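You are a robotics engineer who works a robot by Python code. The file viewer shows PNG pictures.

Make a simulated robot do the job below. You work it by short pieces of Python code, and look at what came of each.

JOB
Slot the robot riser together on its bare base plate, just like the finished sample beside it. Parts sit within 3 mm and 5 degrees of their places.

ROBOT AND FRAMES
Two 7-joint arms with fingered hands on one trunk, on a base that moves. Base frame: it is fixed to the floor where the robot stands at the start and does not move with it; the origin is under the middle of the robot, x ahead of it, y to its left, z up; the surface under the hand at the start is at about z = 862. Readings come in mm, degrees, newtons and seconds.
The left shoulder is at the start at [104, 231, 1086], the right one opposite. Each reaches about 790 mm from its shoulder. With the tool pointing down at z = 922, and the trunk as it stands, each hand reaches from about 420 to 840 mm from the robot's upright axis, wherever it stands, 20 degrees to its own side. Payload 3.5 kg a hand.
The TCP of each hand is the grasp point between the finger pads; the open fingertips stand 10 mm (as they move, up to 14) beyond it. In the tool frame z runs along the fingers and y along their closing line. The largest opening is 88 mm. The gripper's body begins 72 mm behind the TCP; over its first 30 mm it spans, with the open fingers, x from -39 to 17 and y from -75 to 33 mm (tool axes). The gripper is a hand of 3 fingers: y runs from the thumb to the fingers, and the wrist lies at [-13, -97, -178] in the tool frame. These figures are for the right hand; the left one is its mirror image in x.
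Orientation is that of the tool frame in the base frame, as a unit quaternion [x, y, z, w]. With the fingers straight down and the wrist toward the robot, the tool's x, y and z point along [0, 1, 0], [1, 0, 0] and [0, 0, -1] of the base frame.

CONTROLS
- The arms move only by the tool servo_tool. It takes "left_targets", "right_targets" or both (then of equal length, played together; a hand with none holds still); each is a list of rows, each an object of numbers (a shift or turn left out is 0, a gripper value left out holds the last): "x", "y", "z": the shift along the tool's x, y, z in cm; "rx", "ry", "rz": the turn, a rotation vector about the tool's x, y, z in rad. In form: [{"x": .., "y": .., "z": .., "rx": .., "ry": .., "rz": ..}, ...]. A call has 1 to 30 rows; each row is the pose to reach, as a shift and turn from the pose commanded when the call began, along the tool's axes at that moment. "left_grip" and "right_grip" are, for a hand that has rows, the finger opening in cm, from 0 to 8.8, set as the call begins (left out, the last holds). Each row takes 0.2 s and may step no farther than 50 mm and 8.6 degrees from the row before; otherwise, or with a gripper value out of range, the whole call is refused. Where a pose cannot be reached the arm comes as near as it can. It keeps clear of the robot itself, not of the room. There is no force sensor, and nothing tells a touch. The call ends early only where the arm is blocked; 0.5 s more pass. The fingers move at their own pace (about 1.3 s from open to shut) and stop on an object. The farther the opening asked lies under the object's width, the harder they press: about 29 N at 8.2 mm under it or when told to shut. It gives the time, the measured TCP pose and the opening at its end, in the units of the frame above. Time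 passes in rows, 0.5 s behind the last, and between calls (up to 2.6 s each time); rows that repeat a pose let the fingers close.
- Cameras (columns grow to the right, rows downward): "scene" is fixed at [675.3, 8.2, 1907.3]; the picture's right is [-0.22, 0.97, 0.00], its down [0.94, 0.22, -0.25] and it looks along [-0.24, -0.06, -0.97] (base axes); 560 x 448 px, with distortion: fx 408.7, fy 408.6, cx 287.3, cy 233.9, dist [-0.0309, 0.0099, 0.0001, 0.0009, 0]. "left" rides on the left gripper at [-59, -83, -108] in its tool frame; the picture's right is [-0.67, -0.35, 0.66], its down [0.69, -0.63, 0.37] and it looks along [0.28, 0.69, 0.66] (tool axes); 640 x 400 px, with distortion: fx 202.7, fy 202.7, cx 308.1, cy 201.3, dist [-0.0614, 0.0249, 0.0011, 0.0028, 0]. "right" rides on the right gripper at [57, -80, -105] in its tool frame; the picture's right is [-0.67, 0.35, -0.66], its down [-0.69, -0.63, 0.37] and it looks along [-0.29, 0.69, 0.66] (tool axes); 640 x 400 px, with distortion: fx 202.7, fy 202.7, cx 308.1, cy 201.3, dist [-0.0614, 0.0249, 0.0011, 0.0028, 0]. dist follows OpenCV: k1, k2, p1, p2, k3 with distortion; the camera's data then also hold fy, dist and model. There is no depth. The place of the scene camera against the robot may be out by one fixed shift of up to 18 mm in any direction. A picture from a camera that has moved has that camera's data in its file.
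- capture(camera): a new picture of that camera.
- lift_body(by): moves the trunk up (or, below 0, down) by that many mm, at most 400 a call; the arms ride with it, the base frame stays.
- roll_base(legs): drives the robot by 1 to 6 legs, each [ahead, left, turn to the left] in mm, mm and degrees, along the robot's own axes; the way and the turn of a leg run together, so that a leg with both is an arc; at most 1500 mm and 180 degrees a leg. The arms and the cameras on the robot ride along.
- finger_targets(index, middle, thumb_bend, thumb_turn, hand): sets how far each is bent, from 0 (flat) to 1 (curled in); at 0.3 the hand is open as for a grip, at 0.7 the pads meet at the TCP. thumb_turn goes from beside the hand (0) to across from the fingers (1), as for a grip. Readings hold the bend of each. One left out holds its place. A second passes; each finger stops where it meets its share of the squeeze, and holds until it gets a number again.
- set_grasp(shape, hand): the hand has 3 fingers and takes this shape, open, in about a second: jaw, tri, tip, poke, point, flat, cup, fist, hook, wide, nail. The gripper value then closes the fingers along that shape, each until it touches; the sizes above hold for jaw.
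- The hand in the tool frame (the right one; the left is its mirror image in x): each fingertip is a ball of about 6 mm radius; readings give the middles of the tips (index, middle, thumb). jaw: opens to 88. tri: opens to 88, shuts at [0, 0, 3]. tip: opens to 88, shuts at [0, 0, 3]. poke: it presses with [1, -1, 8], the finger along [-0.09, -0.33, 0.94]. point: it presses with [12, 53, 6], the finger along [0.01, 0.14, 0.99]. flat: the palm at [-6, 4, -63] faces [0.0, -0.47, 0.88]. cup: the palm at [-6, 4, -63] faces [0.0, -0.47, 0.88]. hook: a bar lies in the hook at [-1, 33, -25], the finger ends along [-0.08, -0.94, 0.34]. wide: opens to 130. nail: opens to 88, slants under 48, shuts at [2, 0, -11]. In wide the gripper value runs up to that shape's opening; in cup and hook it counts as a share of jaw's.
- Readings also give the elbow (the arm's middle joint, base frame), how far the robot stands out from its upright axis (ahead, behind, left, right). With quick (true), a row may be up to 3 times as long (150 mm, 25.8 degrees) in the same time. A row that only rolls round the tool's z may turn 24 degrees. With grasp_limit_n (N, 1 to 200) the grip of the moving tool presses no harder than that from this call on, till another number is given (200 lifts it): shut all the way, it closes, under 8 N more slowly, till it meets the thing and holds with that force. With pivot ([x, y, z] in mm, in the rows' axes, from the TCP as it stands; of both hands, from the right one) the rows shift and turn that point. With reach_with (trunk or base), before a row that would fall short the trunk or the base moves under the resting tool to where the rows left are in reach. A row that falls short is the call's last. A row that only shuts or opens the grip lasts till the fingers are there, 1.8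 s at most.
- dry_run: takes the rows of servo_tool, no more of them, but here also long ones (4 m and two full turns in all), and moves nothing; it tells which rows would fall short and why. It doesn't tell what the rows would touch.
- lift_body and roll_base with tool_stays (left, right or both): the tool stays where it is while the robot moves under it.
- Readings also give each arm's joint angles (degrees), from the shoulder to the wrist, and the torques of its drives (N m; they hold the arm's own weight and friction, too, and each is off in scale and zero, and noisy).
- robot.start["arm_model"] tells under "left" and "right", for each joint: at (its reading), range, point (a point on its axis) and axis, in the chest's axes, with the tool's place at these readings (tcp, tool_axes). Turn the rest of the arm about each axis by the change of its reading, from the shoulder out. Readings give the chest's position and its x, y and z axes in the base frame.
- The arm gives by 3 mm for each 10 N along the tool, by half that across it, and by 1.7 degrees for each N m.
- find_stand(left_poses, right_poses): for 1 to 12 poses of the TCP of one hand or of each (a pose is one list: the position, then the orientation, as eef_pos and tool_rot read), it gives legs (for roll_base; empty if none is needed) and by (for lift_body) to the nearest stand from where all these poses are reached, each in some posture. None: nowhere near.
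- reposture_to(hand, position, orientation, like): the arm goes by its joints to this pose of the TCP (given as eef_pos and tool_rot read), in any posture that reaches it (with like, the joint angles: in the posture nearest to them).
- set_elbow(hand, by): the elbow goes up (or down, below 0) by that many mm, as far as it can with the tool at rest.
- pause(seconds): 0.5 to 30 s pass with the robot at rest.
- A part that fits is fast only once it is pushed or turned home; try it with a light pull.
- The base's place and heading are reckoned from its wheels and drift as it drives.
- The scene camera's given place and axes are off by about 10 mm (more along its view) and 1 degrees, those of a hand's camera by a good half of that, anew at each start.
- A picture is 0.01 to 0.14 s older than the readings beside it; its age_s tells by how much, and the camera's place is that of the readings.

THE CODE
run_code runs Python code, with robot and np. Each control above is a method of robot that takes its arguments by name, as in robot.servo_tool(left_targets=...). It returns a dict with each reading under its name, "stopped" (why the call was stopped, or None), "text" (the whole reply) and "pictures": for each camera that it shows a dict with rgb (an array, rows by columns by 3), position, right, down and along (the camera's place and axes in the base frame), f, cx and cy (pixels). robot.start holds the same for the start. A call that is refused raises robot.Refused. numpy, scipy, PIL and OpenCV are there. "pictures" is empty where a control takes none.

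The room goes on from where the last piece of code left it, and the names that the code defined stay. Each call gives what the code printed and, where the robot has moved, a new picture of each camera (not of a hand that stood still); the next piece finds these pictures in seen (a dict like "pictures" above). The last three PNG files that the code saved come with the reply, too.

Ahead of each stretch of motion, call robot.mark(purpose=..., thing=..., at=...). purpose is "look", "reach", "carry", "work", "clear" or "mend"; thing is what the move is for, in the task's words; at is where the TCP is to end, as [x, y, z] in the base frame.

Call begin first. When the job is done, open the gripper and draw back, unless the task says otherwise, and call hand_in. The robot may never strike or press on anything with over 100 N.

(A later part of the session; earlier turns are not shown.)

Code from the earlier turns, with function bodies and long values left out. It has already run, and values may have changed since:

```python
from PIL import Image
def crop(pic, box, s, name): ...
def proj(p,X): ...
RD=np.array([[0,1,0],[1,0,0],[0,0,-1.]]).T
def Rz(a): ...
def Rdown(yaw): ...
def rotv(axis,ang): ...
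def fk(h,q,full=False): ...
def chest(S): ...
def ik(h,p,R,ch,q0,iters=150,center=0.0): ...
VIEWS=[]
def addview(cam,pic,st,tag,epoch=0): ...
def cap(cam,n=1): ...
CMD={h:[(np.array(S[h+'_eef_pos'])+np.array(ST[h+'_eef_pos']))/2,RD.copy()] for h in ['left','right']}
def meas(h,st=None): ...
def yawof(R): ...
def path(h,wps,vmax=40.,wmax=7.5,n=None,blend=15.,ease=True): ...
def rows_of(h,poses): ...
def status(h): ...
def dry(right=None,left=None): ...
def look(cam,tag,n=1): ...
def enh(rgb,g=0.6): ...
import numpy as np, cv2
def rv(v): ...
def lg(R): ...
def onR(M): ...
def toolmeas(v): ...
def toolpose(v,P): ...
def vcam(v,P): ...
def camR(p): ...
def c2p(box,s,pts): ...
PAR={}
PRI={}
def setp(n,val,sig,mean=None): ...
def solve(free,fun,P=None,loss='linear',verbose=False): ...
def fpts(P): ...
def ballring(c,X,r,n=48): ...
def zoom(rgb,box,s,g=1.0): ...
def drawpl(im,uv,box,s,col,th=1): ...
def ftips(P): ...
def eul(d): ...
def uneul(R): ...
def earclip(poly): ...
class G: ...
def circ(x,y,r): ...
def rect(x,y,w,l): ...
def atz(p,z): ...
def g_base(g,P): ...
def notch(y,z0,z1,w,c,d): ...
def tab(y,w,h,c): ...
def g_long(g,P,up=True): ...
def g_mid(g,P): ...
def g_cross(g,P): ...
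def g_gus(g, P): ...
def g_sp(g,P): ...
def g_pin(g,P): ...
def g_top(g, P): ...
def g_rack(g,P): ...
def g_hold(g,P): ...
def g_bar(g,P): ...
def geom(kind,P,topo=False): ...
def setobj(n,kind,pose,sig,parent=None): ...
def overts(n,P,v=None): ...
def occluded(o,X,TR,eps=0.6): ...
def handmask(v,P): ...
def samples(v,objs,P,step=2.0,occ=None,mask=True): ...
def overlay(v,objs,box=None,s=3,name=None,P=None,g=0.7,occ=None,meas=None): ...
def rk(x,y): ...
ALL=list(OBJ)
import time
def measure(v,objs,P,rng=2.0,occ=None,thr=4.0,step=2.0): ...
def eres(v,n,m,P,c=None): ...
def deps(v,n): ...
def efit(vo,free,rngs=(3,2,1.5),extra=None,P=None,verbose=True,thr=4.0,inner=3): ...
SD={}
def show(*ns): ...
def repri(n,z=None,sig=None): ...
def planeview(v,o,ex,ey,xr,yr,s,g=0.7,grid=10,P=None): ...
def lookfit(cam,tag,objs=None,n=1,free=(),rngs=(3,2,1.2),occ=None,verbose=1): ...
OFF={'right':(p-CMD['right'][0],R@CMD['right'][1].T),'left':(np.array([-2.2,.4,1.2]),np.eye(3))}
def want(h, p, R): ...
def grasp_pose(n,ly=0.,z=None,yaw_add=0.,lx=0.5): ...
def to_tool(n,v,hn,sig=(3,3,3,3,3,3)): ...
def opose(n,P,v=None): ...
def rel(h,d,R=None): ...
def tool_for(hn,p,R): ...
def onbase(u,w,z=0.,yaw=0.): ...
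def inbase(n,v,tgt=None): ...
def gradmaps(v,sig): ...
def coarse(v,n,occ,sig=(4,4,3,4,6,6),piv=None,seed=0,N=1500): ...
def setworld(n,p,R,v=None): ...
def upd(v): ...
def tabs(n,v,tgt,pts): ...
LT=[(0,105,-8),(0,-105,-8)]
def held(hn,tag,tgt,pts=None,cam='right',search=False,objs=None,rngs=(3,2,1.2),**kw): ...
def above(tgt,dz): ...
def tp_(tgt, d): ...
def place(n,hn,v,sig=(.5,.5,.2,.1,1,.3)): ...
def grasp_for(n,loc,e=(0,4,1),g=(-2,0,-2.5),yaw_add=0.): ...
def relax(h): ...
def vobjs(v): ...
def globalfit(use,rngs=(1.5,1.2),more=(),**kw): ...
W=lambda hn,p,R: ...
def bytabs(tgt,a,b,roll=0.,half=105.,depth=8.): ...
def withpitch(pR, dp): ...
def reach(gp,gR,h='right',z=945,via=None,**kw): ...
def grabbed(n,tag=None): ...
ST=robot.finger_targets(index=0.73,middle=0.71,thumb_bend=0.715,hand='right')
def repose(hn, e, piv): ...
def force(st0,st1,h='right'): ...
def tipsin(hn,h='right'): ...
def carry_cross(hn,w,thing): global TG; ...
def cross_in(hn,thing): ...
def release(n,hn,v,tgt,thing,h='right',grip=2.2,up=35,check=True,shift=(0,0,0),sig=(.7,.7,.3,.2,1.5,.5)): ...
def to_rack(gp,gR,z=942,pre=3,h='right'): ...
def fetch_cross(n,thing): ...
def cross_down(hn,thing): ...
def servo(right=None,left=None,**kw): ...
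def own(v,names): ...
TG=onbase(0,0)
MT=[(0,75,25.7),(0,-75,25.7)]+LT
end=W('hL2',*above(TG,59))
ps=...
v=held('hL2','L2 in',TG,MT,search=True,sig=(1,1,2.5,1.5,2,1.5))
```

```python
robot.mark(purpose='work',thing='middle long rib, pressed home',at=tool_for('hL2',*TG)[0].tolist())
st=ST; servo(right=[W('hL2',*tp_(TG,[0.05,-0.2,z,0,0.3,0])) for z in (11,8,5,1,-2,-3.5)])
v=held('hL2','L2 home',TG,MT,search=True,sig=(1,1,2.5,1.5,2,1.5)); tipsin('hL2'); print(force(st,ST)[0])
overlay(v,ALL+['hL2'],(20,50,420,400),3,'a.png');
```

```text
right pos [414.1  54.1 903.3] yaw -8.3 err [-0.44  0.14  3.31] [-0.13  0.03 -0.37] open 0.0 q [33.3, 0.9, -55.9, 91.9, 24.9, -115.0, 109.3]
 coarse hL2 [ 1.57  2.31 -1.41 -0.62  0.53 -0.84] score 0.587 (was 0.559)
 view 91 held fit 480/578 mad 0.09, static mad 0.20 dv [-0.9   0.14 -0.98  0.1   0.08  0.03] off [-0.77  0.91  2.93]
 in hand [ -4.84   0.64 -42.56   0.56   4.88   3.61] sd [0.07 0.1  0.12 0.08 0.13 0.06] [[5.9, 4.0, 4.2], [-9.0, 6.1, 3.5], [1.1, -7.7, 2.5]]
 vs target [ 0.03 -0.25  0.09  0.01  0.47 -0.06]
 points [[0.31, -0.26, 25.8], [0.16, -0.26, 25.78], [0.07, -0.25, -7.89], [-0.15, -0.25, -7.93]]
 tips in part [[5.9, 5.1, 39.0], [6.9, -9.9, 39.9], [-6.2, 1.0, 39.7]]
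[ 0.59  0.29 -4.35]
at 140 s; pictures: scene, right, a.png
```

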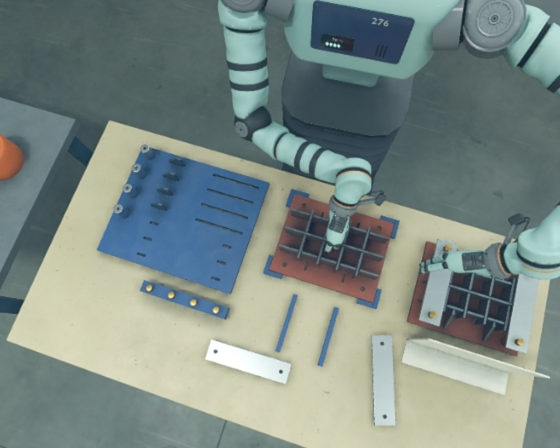

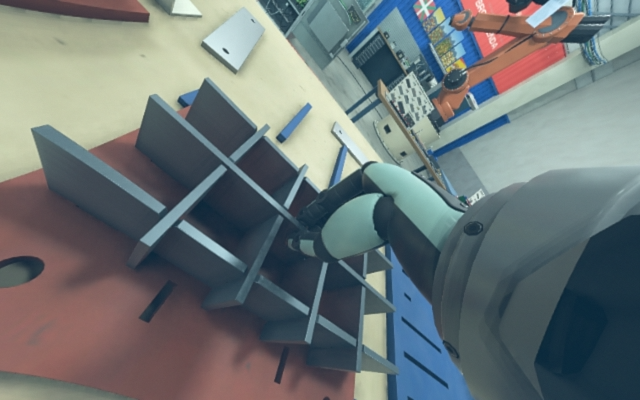

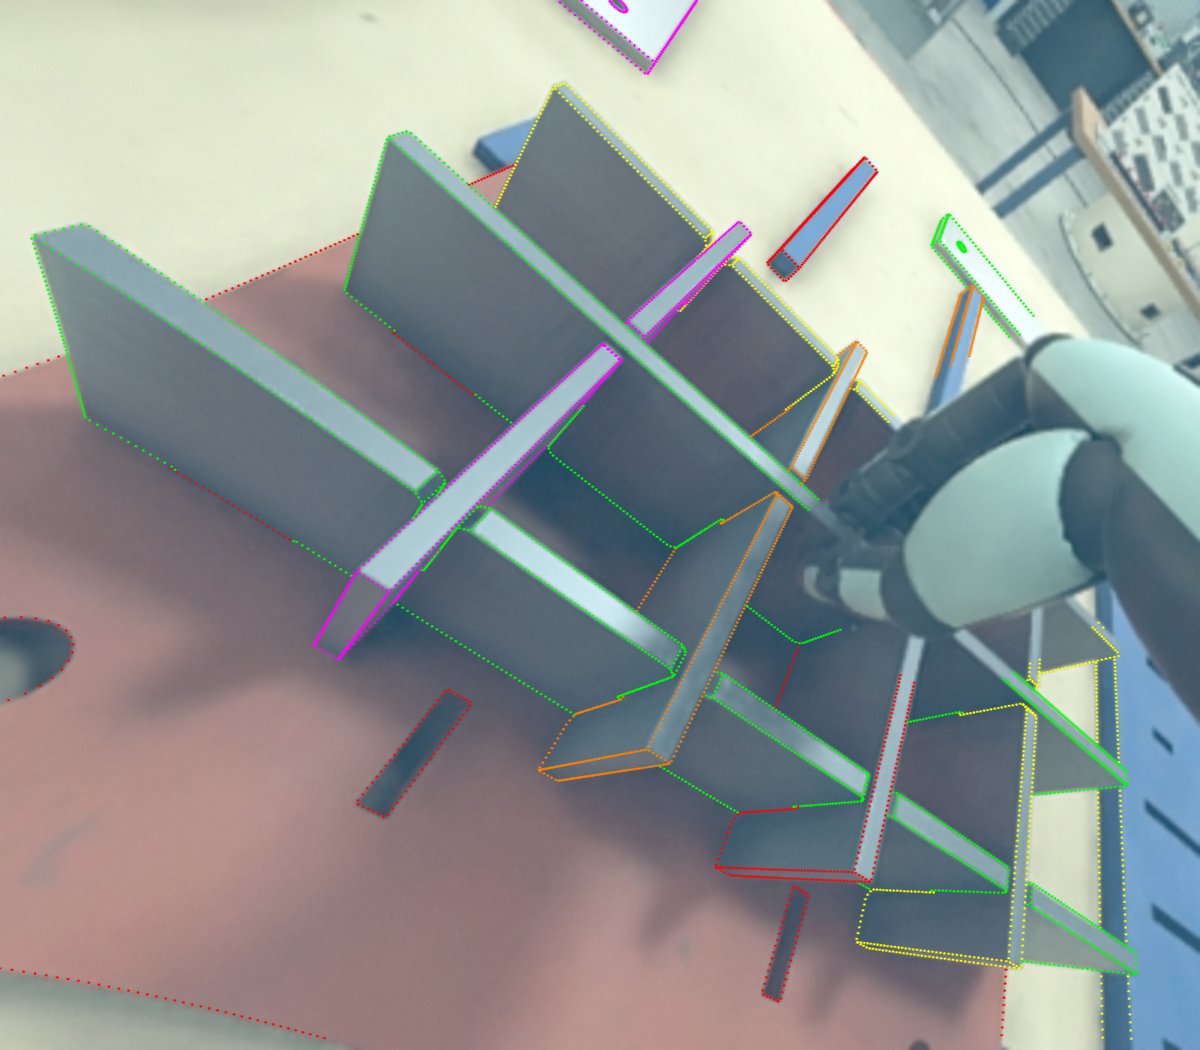

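```python
v=release('L2','hL2',v,TG,'middle long rib',grip=1.8,up=38)
GRID=['L1p','L3p','L2p','C4p','C3p','C2p','C1p']
efit([(v,ALL)],['v%d'%v['id']]+GRID,rngs=(2,1.5,1.2)); upd(v)
for n in GRID: print(n,inbase(n,None))
def gus_inhand(flip,tilt=15):
    # part pose in the level tool frame; thumb contact point in the part; same point in the level frame
    if not flip: R=Rz(2)@rv([-tilt,0,0])@rv([0,2,0]); loc=np.array([0,-4.5,16.5])
    else: R=Rz(2)@rv([tilt,0,0])@rv([0,2,0])@Rz(180); loc=np.array([0,-7.5,16.5])
    g=np.array([-2.3,0.4,-2.4]); return g-R@loc,R
def tool_of(ih,p,R): F=R@ih[1].T; return np.asarray(p,float)-F@ih[0],F@RD
T={}
for n,flip,tg in (('G1',1,onbase(-72.5,50,0,-90)),('G2',1,onbase(-72.5,-50,0,-90)),('G3',0,onbase(72.5,50,0,90)),('G4',0,onbase(72.5,-50,0,90))):
    ih=gus_inhand(flip); T[n+' pick']=tool_of(ih,*opose(n,PAR)); T[n+' place']=tool_of(ih,*tg); print(n,T[n+' pick'][0],T[n+' pick'][1][:,2],T[n+' place'][0],T[n+' place'][1][:,2])
for k in (1,2,4): T['S%d pick'%k]=(PAR['S%d'%k][:3]+[0,0,38],Rdown(85))
for u,w in ((85,105),(-85,105),(-85,-105)): T['S %d %d'%(u,w)]=(onbase(u,w,38)[0],Rdown(85)); T['P %d %d'%(u,w)]=(onbase(u,w,66)[0],Rdown(50))
T['P4']=(PAR['P4'][:3]+[0,0,9],Rdown(0)); T['T1']=(PAR['T1'][:3]+[0,0,9],Rdown(-3)); T['T1 place']=(onbase(0,-105,60)[0],Rdown(85))
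def chest_at(lift):
    a=lift/200; pit=14.15+(1.84-14.15)*a; return np.array([46.2-64*a,0,1067.4+207.3*a]),rv([0,pit,0])
for lift in (200,120,50,0):
    print('-- lift',lift)
    for k,(p,R) in T.items():
        best=None
        for q0 in ([30,50,-40,100,60,-70,60],[40,50,-40,90,100,-70,-30],[50,60,-60,80,130,-120,-110]):
            q,e,m=ik('right',p,R,chest_at(lift),q0,60,3000)
            if best is None or (e<0.5 and (best[1]>0.5 or m>best[2]+10)): best=(q,e,m)
        print('%12s'%k,np.round(best[0]),round(best[1],1),round(best[2]))
```

```text
141.4 [[4.5, 15.0, 2.9], [-8.3, 13.3, 2.3], [-0.7, -16.8, 1.3]]
 tool [413.17  55.78 939.65] yaw -8.23 dv [-0.4   0.59  0.97 -0.01  0.01 -0.01] | tool-cmd [-1.36  1.82  1.66] [ 0.03  0.24 -0.33]
 placed L2p [ 0.01 -0.36  0.14  0.04  0.06 -0.06] fit (471, 572, np.float64(0.07))
view 92 right released L2 mad 0.12 
L1p [50.43 -0.42 -0.03  0.07 -0.49  0.01]
L3p [-49.97  -0.37   0.06   0.04  -0.08  -0.09]
L2p [ 0.09 -0.29  0.05  0.05  0.16 -0.14]
C4p [ 0.1  74.45  0.11  0.06 -0.13 89.99]
C3p [ 0.26 24.39  0.18  0.04  0.12 89.97]
C2p [  0.13 -25.51   0.19  -0.01   0.13  89.96]
C1p [  0.08 -75.52   0.06  -0.01  -0.1   89.84]
G1 [ 276.73 -418.49  881.29] [-0.01  0.26 -0.97] [336.53 114.16 879.06] [ 0.26  0.01 -0.97]
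G2 [ 321.62 -422.01  881.28] [-0.01  0.26 -0.97] [328.61  14.48 879.06] [ 0.26  0.01 -0.97]
G3 [ 371.08 -423.79  881.03] [ 0.05  0.26 -0.97] [494.28 101.64 878.77] [-0.26  0.05 -0.97]
G4 [ 416.02 -427.45  880.98] [ 0.05  0.26 -0.97] [486.35   1.95 878.77] [-0.26  0.05 -0.97]
-- lift 200
     G1 pick [  24.   70.  -46.   85.  142. -123. -123.] 0.0 22
    G1 place [ 47.  17. -75.  98.  45. -59.  20.] 0.0 40
     G2 pick [  33.   65.  -50.   73.  145. -128. -124.] 0.0 19
    G2 place [ 37.  34. -70. 113.  47. -58.  12.] 0.0 31
     G3 pick [ -6.  77. -26. 104.  59. -25.  49.] 0.0 40
    G3 place [ 68.  -7. -43.  15. 110. -74. -45.] 11.2 13
     G4 pick [  4.  73. -30.  96.  69. -29.  41.] 0.0 48
    G4 place [ 55.  12. -45.  43. 111. -82. -34.] 0.0 35
     S1 pick [  -9.   64.    3.   82.  135. -103.  -70.] 0.0 29
     S2 pick [   7.   61.   -3.   69.  133. -109.  -68.] 0.0 31
     S4 pick [  50.   48.   -5.   11.  110. -116.  -87.] 4.8 9
    S 85 105 [ 77. -12. -82.  11. 138. -56. -52.] 2.3 9
    P 85 105 [ 69.   3. -70.  55.  68. -53.  33.] 0.0 26
   S -85 105 [ 59.   8. -75.  83.  72. -57.  13.] 0.0 31
   P -85 105 [ 57.   7. -75.  94.  50. -79.  71.] 0.0 30
  S -85 -105 [ 39.  43. -64. 114.  78. -61.  -0.] 0.0 30
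  P -85 -105 [ 30.  39. -57. 127.  52. -81.  51.] 0.0 17
          P4 [ 47.  40. -37.  47.  67. -49.  21.] 0.0 45
          T1 [ 68.   8. -76.  19.  55. -33.  61.] 74.8 17
    T1 place [ 46.  40. -58.  99.  93. -65. -13.] 0.0 45
-- lift 120
     G1 pick [  33.   90.  -52.  102.  153. -116. -124.] 0.0 11
    G1 place [ 58.  20. -71. 114.  54. -76.  34.] 0.0 30
     G2 pick [  46.   84.  -62.   91.  156. -120. -124.] 0.0 8
    G2 place [ 44.  36. -62. 129.  56. -77.  23.] 0.0 15
     G3 pick [-25.  89.   0. 117.  66. -27.  54.] 0.0 27
    G3 place [ 69.  10. -51.  53. 111. -79. -15.] 0.0 33
     G4 pick [ -7.  86. -11. 110.  74. -33.  48.] 0.0 34
    G4 place [ 60.  25. -48.  71. 114. -84. -13.] 0.0 48
     S1 pick [ -17.   68.   22.   95.  144. -112.  -57.] 0.0 20
     S2 pick [  -0.   68.   12.   84.  144. -116.  -54.] 0.0 20
     S4 pick [  36.   60.   -4.   50.  137. -128.  -56.] 0.0 27
    S 85 105 [ 76.   7. -60.  56.  99. -67. -13.] 0.0 30
    P 85 105 [ 77.  11. -65.  74.  71. -70.  47.] 0.0 34
   S -85 105 [ 70.  13. -71.  98.  76. -69.  29.] 0.0 36
   P -85 105 [ 73.  10. -73. 106.  63. -93.  85.] 0.0 33
  S -85 -105 [ 46.  47. -55. 129.  84. -75.  15.] 0.0 15
  P -85 -105 [  18.   12.  -30.  139.   70. -130.   49.] 0.0 5
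          P4 [ 48.  53. -33.  71.  70. -65.  38.] 0.0 69
          T1 [ 82.   4. -56.   5.  60. -43.  42.] 27.1 3
    T1 place [ 55.  47. -53. 113.  98. -73.   3.] 0.0 31
-- lift 50
     G1 pick [  81.  106.  -97.  112.  161. -111. -129.] 0.0 3
    G1 place [ 71.  22. -67. 123.  65. -89.  46.] 0.0 21
     G2 pick [  99.   98. -116.  102.  164. -111. -133.] 0.4 0
    G2 place [  36.   17.  -39.  138.   74. -118.   27.] 0.0 6
     G3 pick [-26.  66.  31. 126.  89. -64.  44.] 0.0 18
    G3 place [ 76.  18. -50.  70. 113. -84.   1.] 0.0 41
     G4 pick [-19.  77.  22. 119.  88. -56.  46.] 0.0 25
    G4 place [ 68.  33. -46.  85. 118. -88.   1.] 0.0 46
     S1 pick [ -27.   73.   39.  101.  156. -116.  -50.] 0.0 8
     S2 pick [  -7.   75.   26.   91.  155. -121.  -45.] 0.0 9
     S4 pick [  34.   70.    1.   64.  151. -134.  -42.] 0.0 13
    S 85 105 [ 84.  13. -57.  70. 100. -75.   2.] 0.0 36
    P 85 105 [ 87.  16. -60.  84.  78. -82.  57.] 0.0 39
   S -85 105 [ 82.  16. -67. 107.  83. -77.  41.] 0.0 37
   P -85 105 [ 91.  13. -70. 113.  77. -99.  96.] 0.0 31
  S -85 -105 [  43.   35.  -33.  138.  101. -110.   33.] 0.0 6
  P -85 -105 [  40.   18.  -30.  144.  104. -156.   91.] 20.7 0
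          P4 [ 52.  62. -29.  84.  78. -77.  46.] 0.0 60
          T1 [ 86.  14. -44.  29.  55. -67.  54.] 0.0 27
    T1 place [ 64.  52. -47. 122. 106. -81.  14.] 0.0 22
-- lift 0
     G1 pick [ -66.  107.   64.  110.  164. -125. -118.] 42.4 0
    G1 place [ 82.  22. -63. 128.  75. -96.  55.] 0.0 16
     G2 pick [ 102.  107. -105.  107.  164. -126. -120.] 42.7 0
    G2 place [  39.    1.  -31.  143.   98. -157.   49.] 0.0 1
     G3 pick [-25.  64.  45. 130.  99. -76.  48.] 0.0 14
    G3 place [ 82.  22. -48.  78. 116. -87.  10.] 0.0 45
     G4 pick [-18.  72.  37. 123.  97. -71.  49.] 0.0 21
    G4 place [ 74.  37. -44.  92. 122. -91.   9.] 0.0 42
     S1 pick [ 134.  142. -124.  105.  163. -114.  -56.] 0.0 1
     S2 pick [ -13.   79.   38.   94.  164. -125.  -40.] 0.0 0
     S4 pick [  34.   76.    5.   69.  160. -138.  -33.] 0.0 4
    S 85 105 [ 91.  17. -54.  77. 103. -81.  10.] 0.0 40
    P 85 105 [ 95.  18. -57.  88.  85. -89.  62.] 0.0 41
   S -85 105 [ 92.  18. -63. 110.  90. -82.  48.] 0.0 34
   P -85 105 [ 103.   16.  -67.  115.   87. -101.  102.] 0.0 29
  S -85 -105 [  49.   21.  -21.  142.  124. -143.   58.] 0.0 2
  P -85 -105 [  61.   27.  -30.  144.  124. -157.  114.] 36.8 0
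          P4 [ 56.  68. -25.  90.  85. -84.  51.] 0.0 54
          T1 [ 87.  22. -43.  47.  60. -83.  64.] 0.0 45
    T1 place [ 72.  54. -42. 126. 114. -86.  22.] 0.0 18
at 141 s; pictures: scene, right
```

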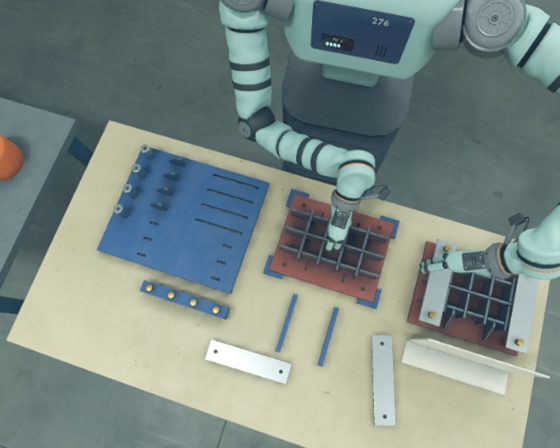

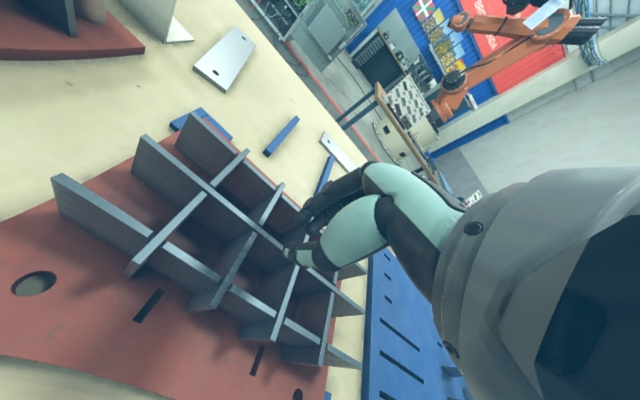

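```python
def to_rack(gp,gR,z=942,pre=3,h='right',off=(-1.0,0.3,1.0),vmax=42):
    OFF[h]=(np.array(off),np.eye(3)); c=CMD[h][0]; d=gp-c; d[2]=0; d/=np.linalg.norm(d)
    return path(h,[rel(h,d*25+[0,0,max(0,z-c[2])]),want(h,np.r_[gp[:2]-d[:2]*15,z],gR),want(h,gp+[0,0,35],gR),want(h,gp+[0,0,pre],gR)],vmax=vmax,blend=12)
def reachable(right=None,left=None):
    a={}
    if right is not None: a['right_targets']=rows_of('right',right)
    if left is not None: a['left_targets']=rows_of('left',left)
    t=robot.dry_run(**a)['text']; ok='every row is in reach' in t
    if not ok: print(t)
    return ok
def fetch_gus(n,flip,thing,force_n=8,z=945):
    gp,gR=tool_of(gus_inhand(flip),*opose(n,PAR)); ps=to_rack(gp,gR,z=z); print(len(ps))
    if not reachable(ps): return None
    robot.mark(purpose='reach',thing=thing,at=gp.tolist())
    servo(right=ps,right_grip=1.8)
    v=lookfit('right','pregrasp '+n); e=toolpose(v,PAR)[0]-gp; print(' pregrasp error',e)
    if np.abs(e).max()>6: print('CHECK'); return v
    servo(right=[want('right',gp,gR)]*4,right_grip=0.0,grasp_limit_n=force_n,quiet=True)
    print(ST['clock'],ST['right_fingertips'],ST['right_bend'])
    v=grabbed(n); tipsin('h'+n); return v
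v=fetch_gus('G4',0,'first gusset')
overlay(v,ALL+['hG4'],(200,150,380,330),6,'a.png');
```

```text
14
right pos [ 414.3 -425.9  883.1] yaw -6.7 err [-2.72  1.85  0.12] [ 0.19 -0.02 -0.3 ] open 17.4 q [0.1, 69.0, -22.0, 97.0, 69.6, -34.5, 38.4]
view 93 right pregrasp G4 mad 0.13 
 tool [ 414.88 -426.14  883.14] yaw -6.62 dv [-0.1  -0.1  -0.42  0.07  0.02 -0.04] | tool-cmd [-2.15  1.61  0.16] [ 0.24 -0.   -0.27]
 pregrasp error [-1.15  1.31  2.16]
146.6 [[4.4, 4.1, 4.6], [-9.9, 6.2, 3.3], [-0.9, -9.3, 3.0]] [0.67, 0.7, 0.7, 1.0]
view 94 right grasped G4 mad 0.13 
 tool [ 416.33 -427.25  880.19] yaw -6.21 dv [ 0.84 -0.17 -0.19  0.03 -0.03  0.  ] | tool-cmd [-1.83  1.8  -0.63] [ 0.16  0.05 -0.13]
 moved [-0.72 -0.04  0.29  0.09 -0.58  1.13]
 in hand [ -3.82   0.44 -18.34 -14.78   1.64   3.02]
 tips in part [[7.7, -0.1, 14.4], [9.1, -14.3, 12.0], [-6.0, -4.9, 14.4]]
at 147 s; pictures: scene, right, a.png
```

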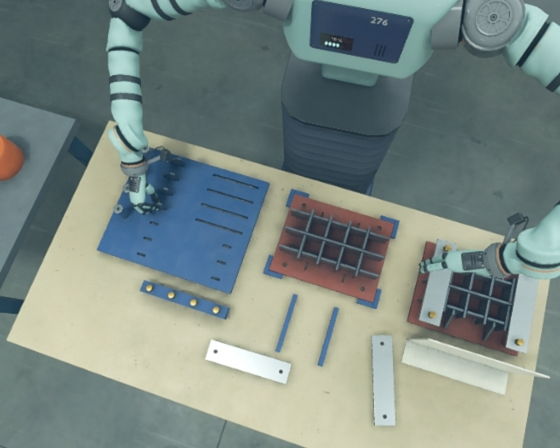

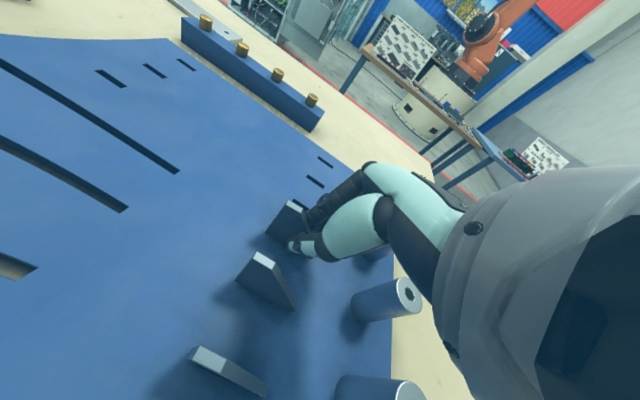

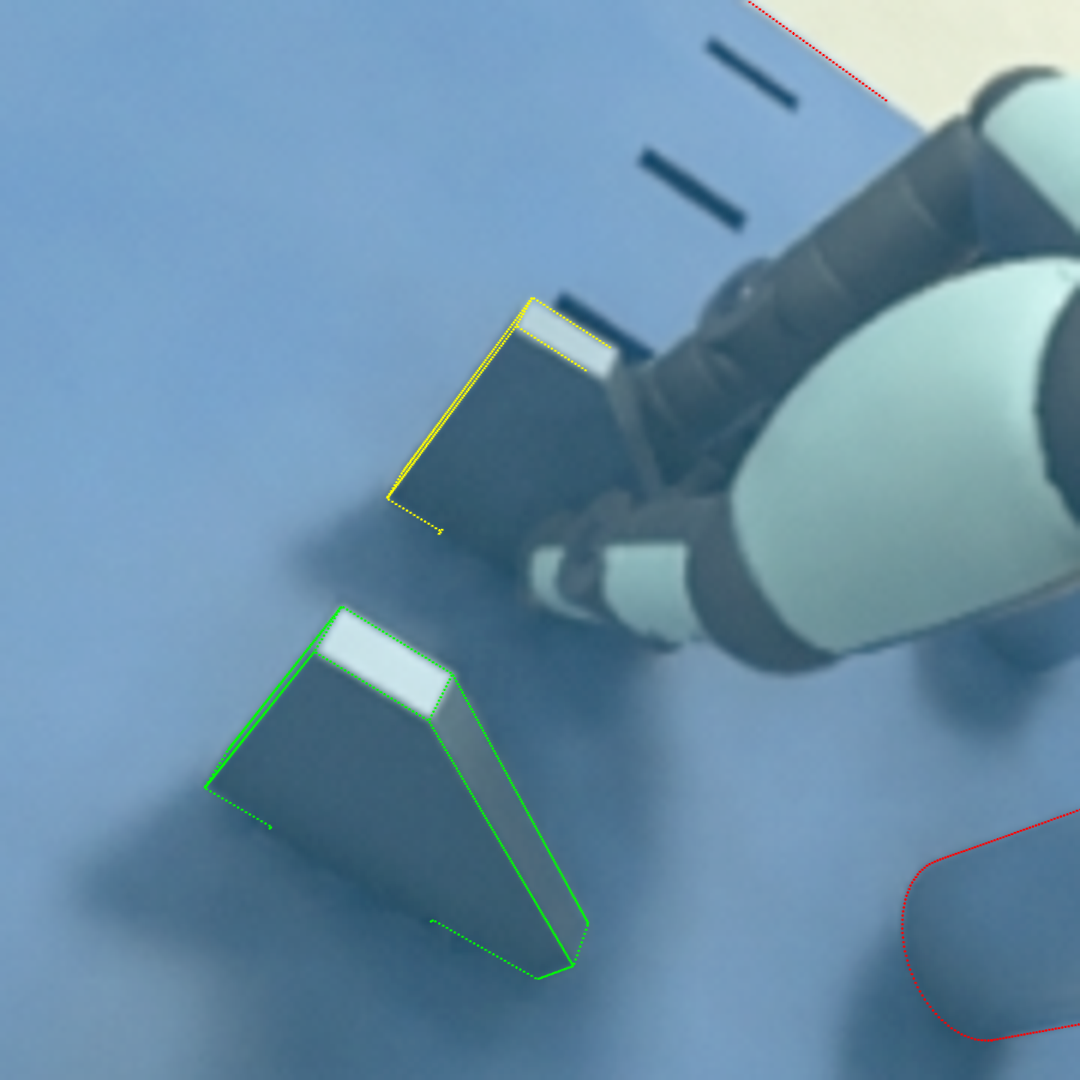

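```python
def handmask(v,P):
    h,w=v['pic']['rgb'].shape[:2]; m=np.zeros((h,w),np.uint8)
    for pl in v.get('mask',[]): cv2.fillPoly(m,[np.int32(pl)],1)
    if v['cam']=='scene': return m
    c=vcam(v,P); p,R=toolpose(v,P); tp=[p+R@np.array(t) for t in v['st'][v['cam']+'_fingertips']]
    mir=(lambda q:np.c_[614-np.array(q)[:,0],np.array(q)[:,1]+6]) if v['cam']=='left' else np.array
    tight=v.get('tight',TIGHT[0])
    body=[(660,150),(530,163),(470,186),(450,189),(420,172),(385,157),(362,156),(350,195),(322,228),(314,255),(333,283),(360,272),(386,256),(407,290),(427,317),(440,350),(458,410),(660,410)]
    if tight: body[7:12]=[(345,200),(325,214),(318,232),(312,250),(318,264),(335,266),(360,262)]
    cv2.fillPoly(m,[np.int32(mir(body))],1)
    for k,kn in zip(range(3),([(364,160),(335,172),(364,195)],[(364,175),(345,210)],[(322,240),(333,283),(300,250)])):
        if tight and k<2: continue
        if tight: kn=[(322,229),(322,262),(306,258),(292,252)]
        ring=proj(c,ballring(c,tp[k],7.5,16)); pts=np.vstack([ring,mir(kn)])
        cv2.fillPoly(m,[cv2.convexHull(np.int32(np.round(pts)))],1)
    return m
TIGHT=[True]
GT=[(0,9,-8),(0,-9,-8)]
def carry_gus(hn,u,w,thing,off=(-1.5,1.5,0.5),zc=925):
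    global TG
    TG=onbase(u,w,0,90 if u>0 else -90); robot.mark(purpose='carry',thing=thing,at=tool_for(hn,*TG)[0].tolist())
    OFF['right']=(np.array(off),np.eye(3)); c=CMD['right']; up=W(hn,*tp_(TG,[0,-12,zc-860+5,0,0,0])); d=up[0]-c[0]; d[2]=0; d/=np.linalg.norm(d)
    ps=[rel('right',[0,0,3])]+path('right',[rel('right',[0,0,22]),(c[0]+d*25+[0,0,zc-862],c[1]),up,W(hn,*tp_(TG,[0,-8,40,0,0,0])),W(hn,*tp_(TG,[0,-4,15,0,0,0]))],vmax=42,blend=10)
    if not reachable(ps): return None
    servo(right=ps); print(len(ps),ST['clock'],ST['right_bend'])
    v=held(hn,hn+' hover',TG,GT,search=True,sig=(1.5,1.5,1.5,3,4,4)); tipsin(hn); return v
v=carry_gus('hG4',72.5,-50,'first gusset to the far right slot')
overlay(v,ALL+['hG4'],(220,160,360,300),8,'a.png'); crop(enh(v['pic']['rgb'],.6),(220,160,360,300),8,'b.png')
```

```text
right pos [489.4  -0.2 891.8] yaw 82.2 err [-2.25 -1.44 -0.37] [ 0.31 -0.2  -0.32] open 0.1 q [55.7, 15.5, -48.2, 49.4, 112.3, -79.9, -29.9]
17 151.0 [0.69, 0.7, 0.7, 1.0]
 coarse hG4 [ 1.04  2.85  3.52  5.01 -0.62  0.78] score 0.473 (was 0.233)
 view 95 held fit 150/197 mad 0.11, static mad 0.14 dv [ 0.13  0.42  0.54 -0.11  0.02 -0.  ] off [-1.68 -0.61  0.28]
 in hand [ -2.3    2.04 -15.74 -14.13   1.28   0.38] sd [0.44 0.27 0.62 0.25 0.56 0.68] [[5.6, 6.0, 4.0], [-9.3, 6.7, 3.0], [0.4, -7.3, 3.8]]
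 vs target [-0.52 -3.22 17.71  0.56  0.12 -2.79]
 points [[-0.1, -3.15, 9.8], [-0.97, -3.13, 9.62]]
 tips in part [[8.0, 0.5, 12.4], [8.7, -14.2, 9.8], [-5.3, -4.5, 11.1]]
at 151 s; pictures: scene, right, a.png, b.png
```

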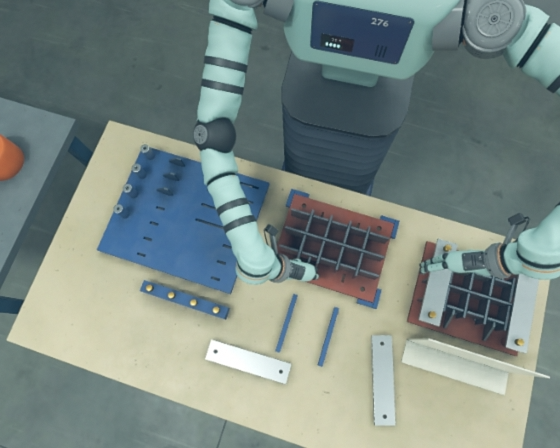

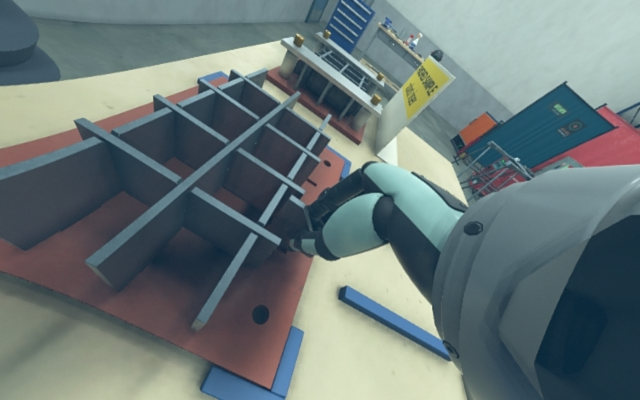

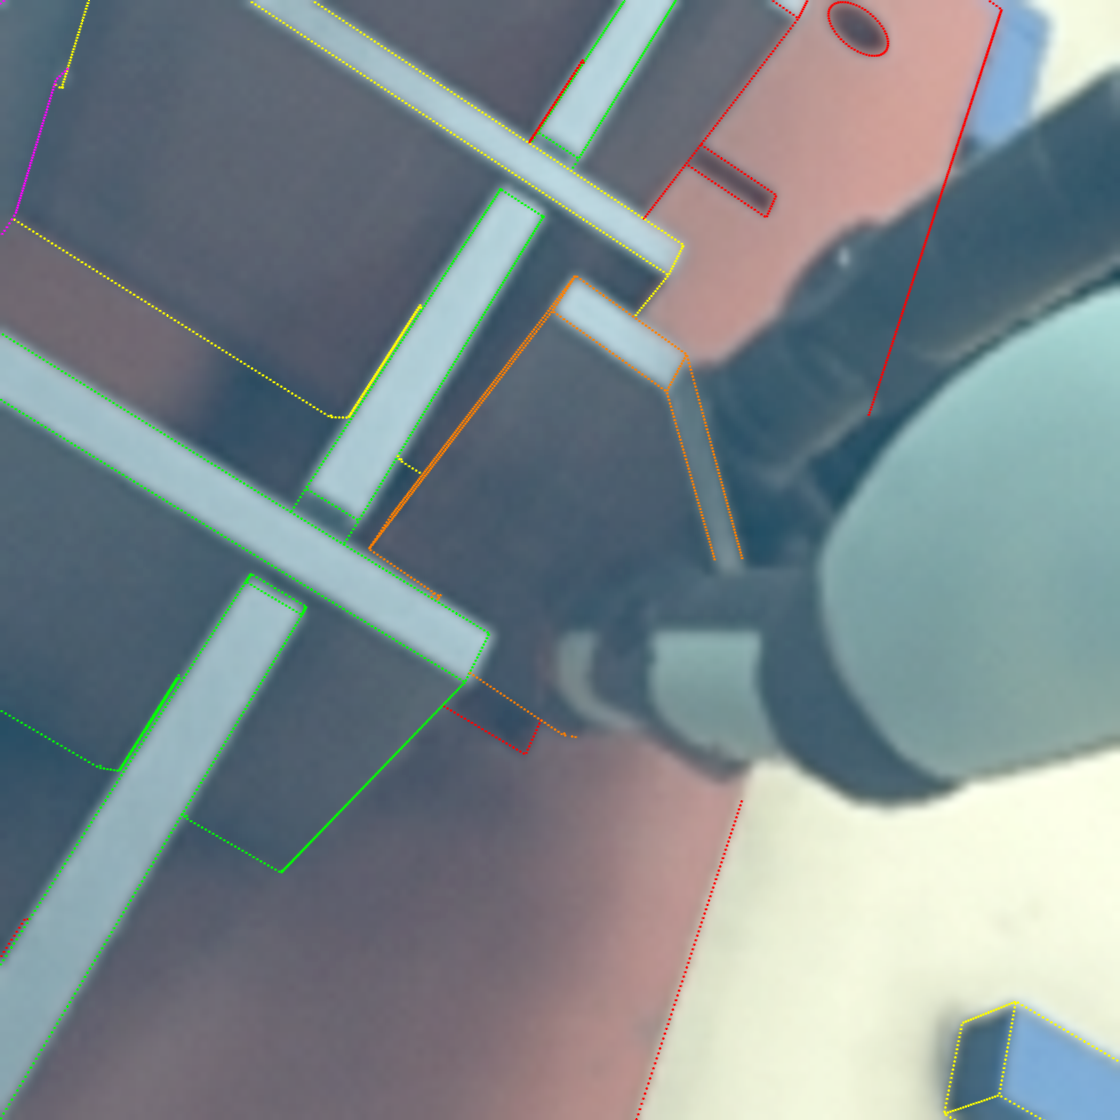

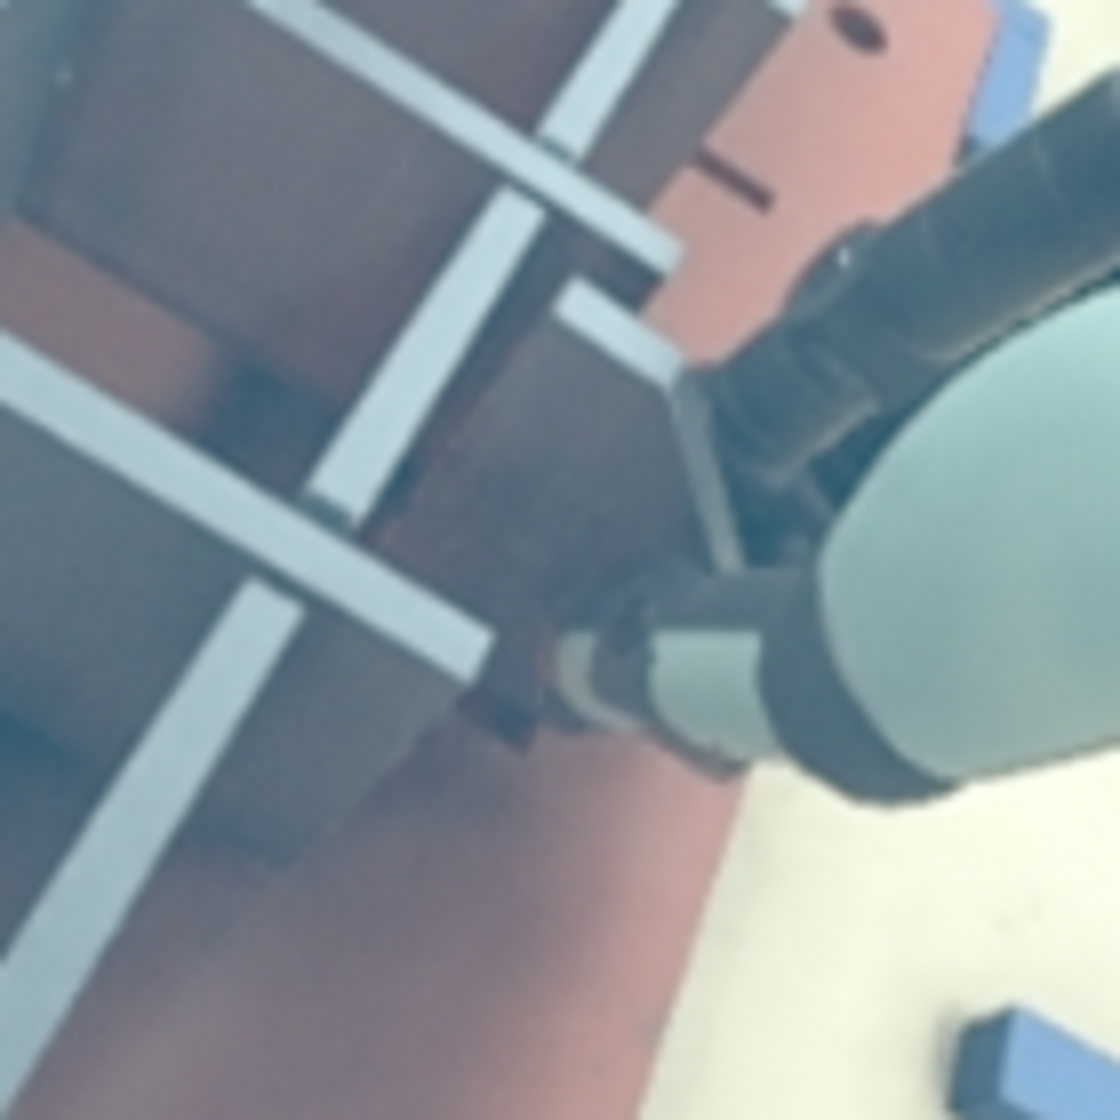

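```python
def avgpic(cam,n=24):
    ps=[robot.capture(camera=cam)['pictures'][cam] for i in range(n)]; p=dict(ps[-1]); f=np.mean([q['rgb'].astype(np.float32) for q in ps],0); p['rgb']=np.round(f).astype(np.uint8); return p,f
def stretch(f,box,s,lo=None,hi=None):
    x0,y0,x1,y1=box; c=cv2.resize(f[y0:y1,x0:x1],None,fx=s,fy=s,interpolation=cv2.INTER_CUBIC)
    lo=np.percentile(c,1,axis=(0,1)) if lo is None else lo; hi=np.percentile(c,62,axis=(0,1))+8 if hi is None else hi
    return (np.clip((c-lo)/(hi-lo),0,1)*255).astype(np.uint8)
t0=time.time(); p,f=avgpic('right'); print(time.time()-t0,robot.pause.__doc__)
v['pic']['rgb']=p['rgb']; v['fim']=f
Image.fromarray(stretch(f,(250,180,330,270),12)).save('a.png')
g=cv2.GaussianBlur(f,(0,0),0.5); gm=np.sqrt((cv2.Sobel(g,cv2.CV_32F,1,0)**2+cv2.Sobel(g,cv2.CV_32F,0,1)**2).sum(2))/8
Image.fromarray((np.clip(cv2.resize(gm[180:270,250:330],None,fx=12,fy=12,interpolation=cv2.INTER_CUBIC)/7,0,1)*255).astype(np.uint8)).save('b.png')
vl=look('left','G4 hover',4); crop(enh(vl['pic']['rgb'],.7),(280,80,420,220),8,'c.png')
```

```text
16.77926206588745 None
at 151 s; pictures: a.png, b.png, c.png
```

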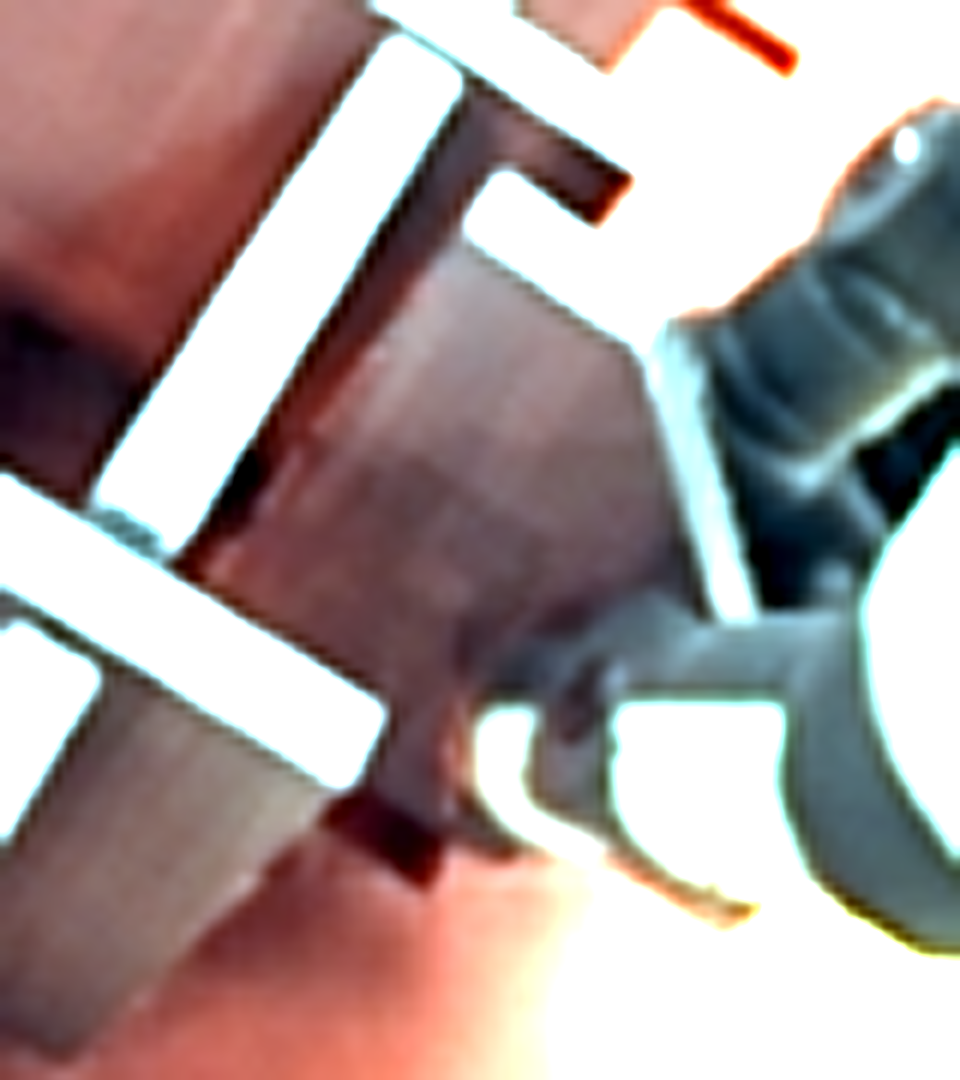

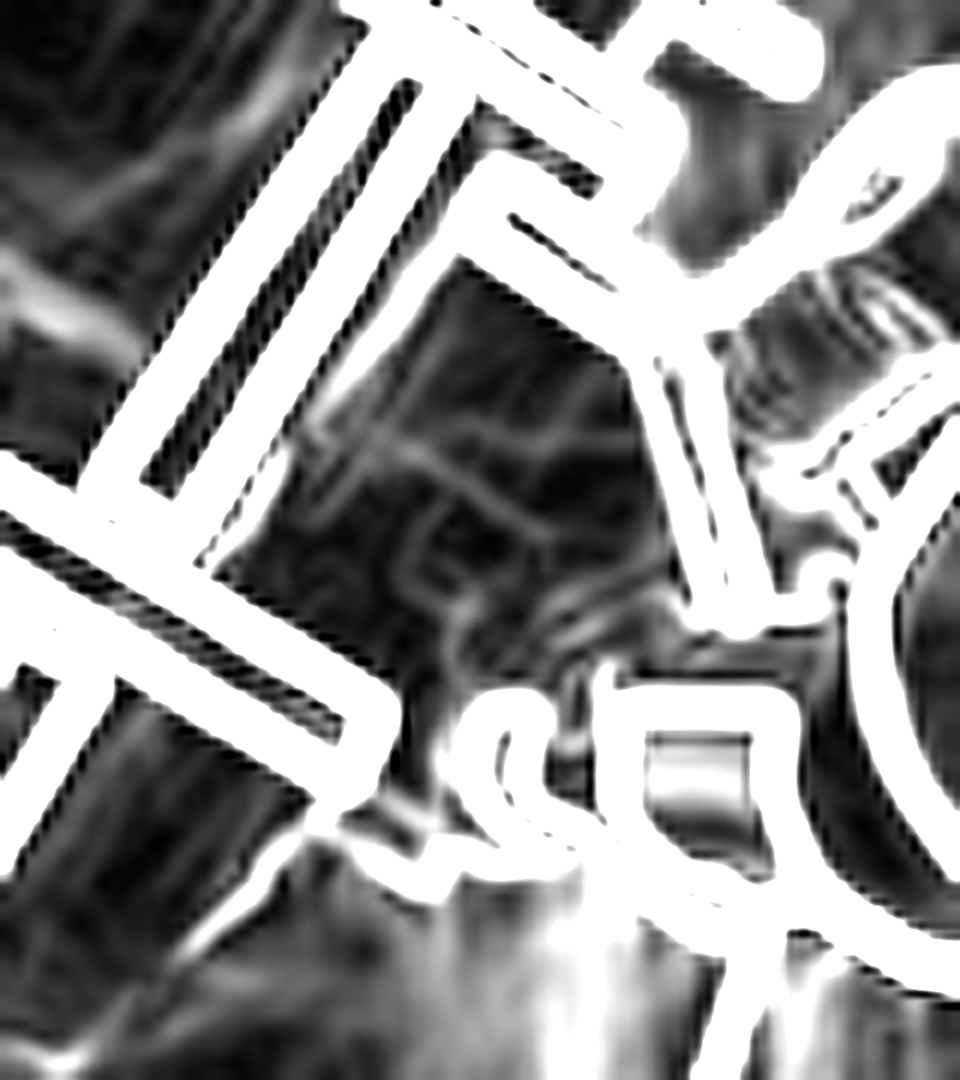

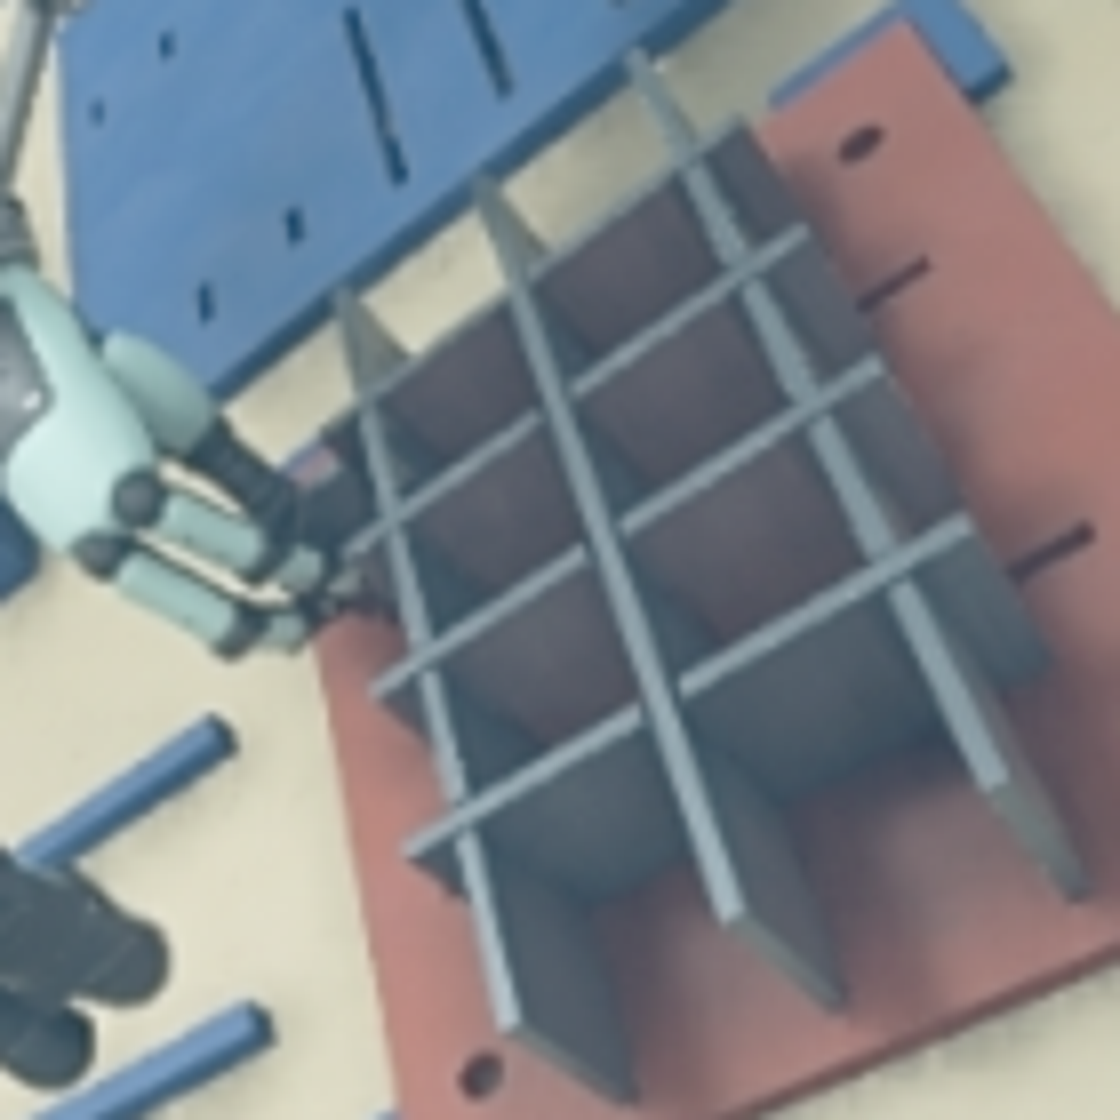

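```python
setp('d_gtab',[21.9,8.13,1.64],[.01,.01,.01])
def gfit(v,hn,z0,zs=0.4,thr=1.5,rngs=(2,1.5,1.2,1.0),y0=None,tgt=None,pts=GT,start=None):
    if start is not None: PAR[hn]=np.array(start,float)
    m=PAR[hn].copy(); m[2]=z0
    if y0 is not None: m[1]=y0
    PRI[hn]=(m,np.array([3,3,zs,3,3,3])); objs=v['objs']
    M=efit([(v,[hn],objs)],[hn],rngs=rngs,thr=thr,verbose=False); mm=M[0][1][hn]; r=eres(v,hn,mm,PAR)
    print(' fit %d/%d mad %.3f rms %.3f'%(len(r),mm['n0'],np.median(np.abs(r)),np.sqrt(np.mean(np.minimum(r*r,.25)))),'in hand',PAR[hn],'sd',SD[hn]); tgt=tgt or TG
    print(' vs target',inbase(hn,v,tgt),'pts',tabs(hn,v,tgt,pts).round(2).tolist()); tipsin(hn,v['cam']); v['held']=(hn,PAR[hn].copy()); return mm
def overlay2(v,objs,hn,mm,box,s,name):
    im=stretch(v['fim'],box,s,hi=np.percentile(v['fim'][box[1]:box[3],box[0]:box[2]],75,axis=(0,1))+25).copy()
    for q in (samples(v,[hn],PAR,step=0.6,occ=objs)[hn]['uv']-box[:2]+.5)*s-.5: cv2.circle(im,(int(q[0]*16),int(q[1]*16)),14,(255,255,0),-1,cv2.LINE_AA,4)
    for q in (mm['q']-box[:2]+.5)*s-.5: cv2.circle(im,(int(q[0]*16),int(q[1]*16)),30,(0,255,0),-1,cv2.LINE_AA,4)
    Image.fromarray(im).save(name)
for z0,zs,st0 in ((-15.7,3,[-2.3,2.04,-15.74,-14.1,1.3,0.4]),(-17.3,0.05,[-1.1,1.35,-17.3,-14.1,1.3,0.4]),(-18.7,0.3,[0,0.7,-18.7,-14.1,1.3,0.4])):
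    mm=gfit(v,'hG4',z0,zs,start=st0)
overlay2(v,v['objs'],'hG4',mm,(250,180,330,270),12,'a.png')
```

```text
fit 154/194 mad 0.107 rms 0.189 in hand [ -2.94   2.01 -15.38 -14.3    1.58   0.09] sd [0.44 0.23 0.61 0.2  0.55 0.64]
 vs target [-1.17 -3.31 18.04  0.41  0.5  -3.08] pts [[-0.76, -3.26, 10.1], [-1.73, -3.23, 9.97]]
 tips in part [[8.6, 0.7, 12.2], [9.4, -14.0, 9.5], [-4.7, -4.4, 10.7]]
 fit 148/191 mad 0.097 rms 0.187 in hand [ -0.03   1.53 -17.3  -14.11   0.2    0.21] sd [0.25 0.17 0.05 0.25 0.42 0.55]
 vs target [ 1.77 -3.45 16.11  0.59 -0.91 -2.95] pts [[2.36, -3.39, 8.2], [1.44, -3.36, 8.02]]
 tips in part [[6.0, 0.7, 13.9], [6.7, -14.0, 11.2], [-7.3, -4.4, 12.8]]
 fit 141/188 mad 0.098 rms 0.186 in hand [  1.19   1.18 -18.6  -13.99   0.58   0.94] sd [0.35 0.21 0.28 0.29 0.43 0.61]
 vs target [ 3.02 -3.52 14.79  0.7  -0.72 -2.25] pts [[3.47, -3.43, 6.9], [2.77, -3.42, 6.68]]
 tips in part [[4.7, 0.7, 15.3], [5.2, -14.0, 12.6], [-8.6, -4.2, 14.1]]
at 151 s; pictures: a.png
```

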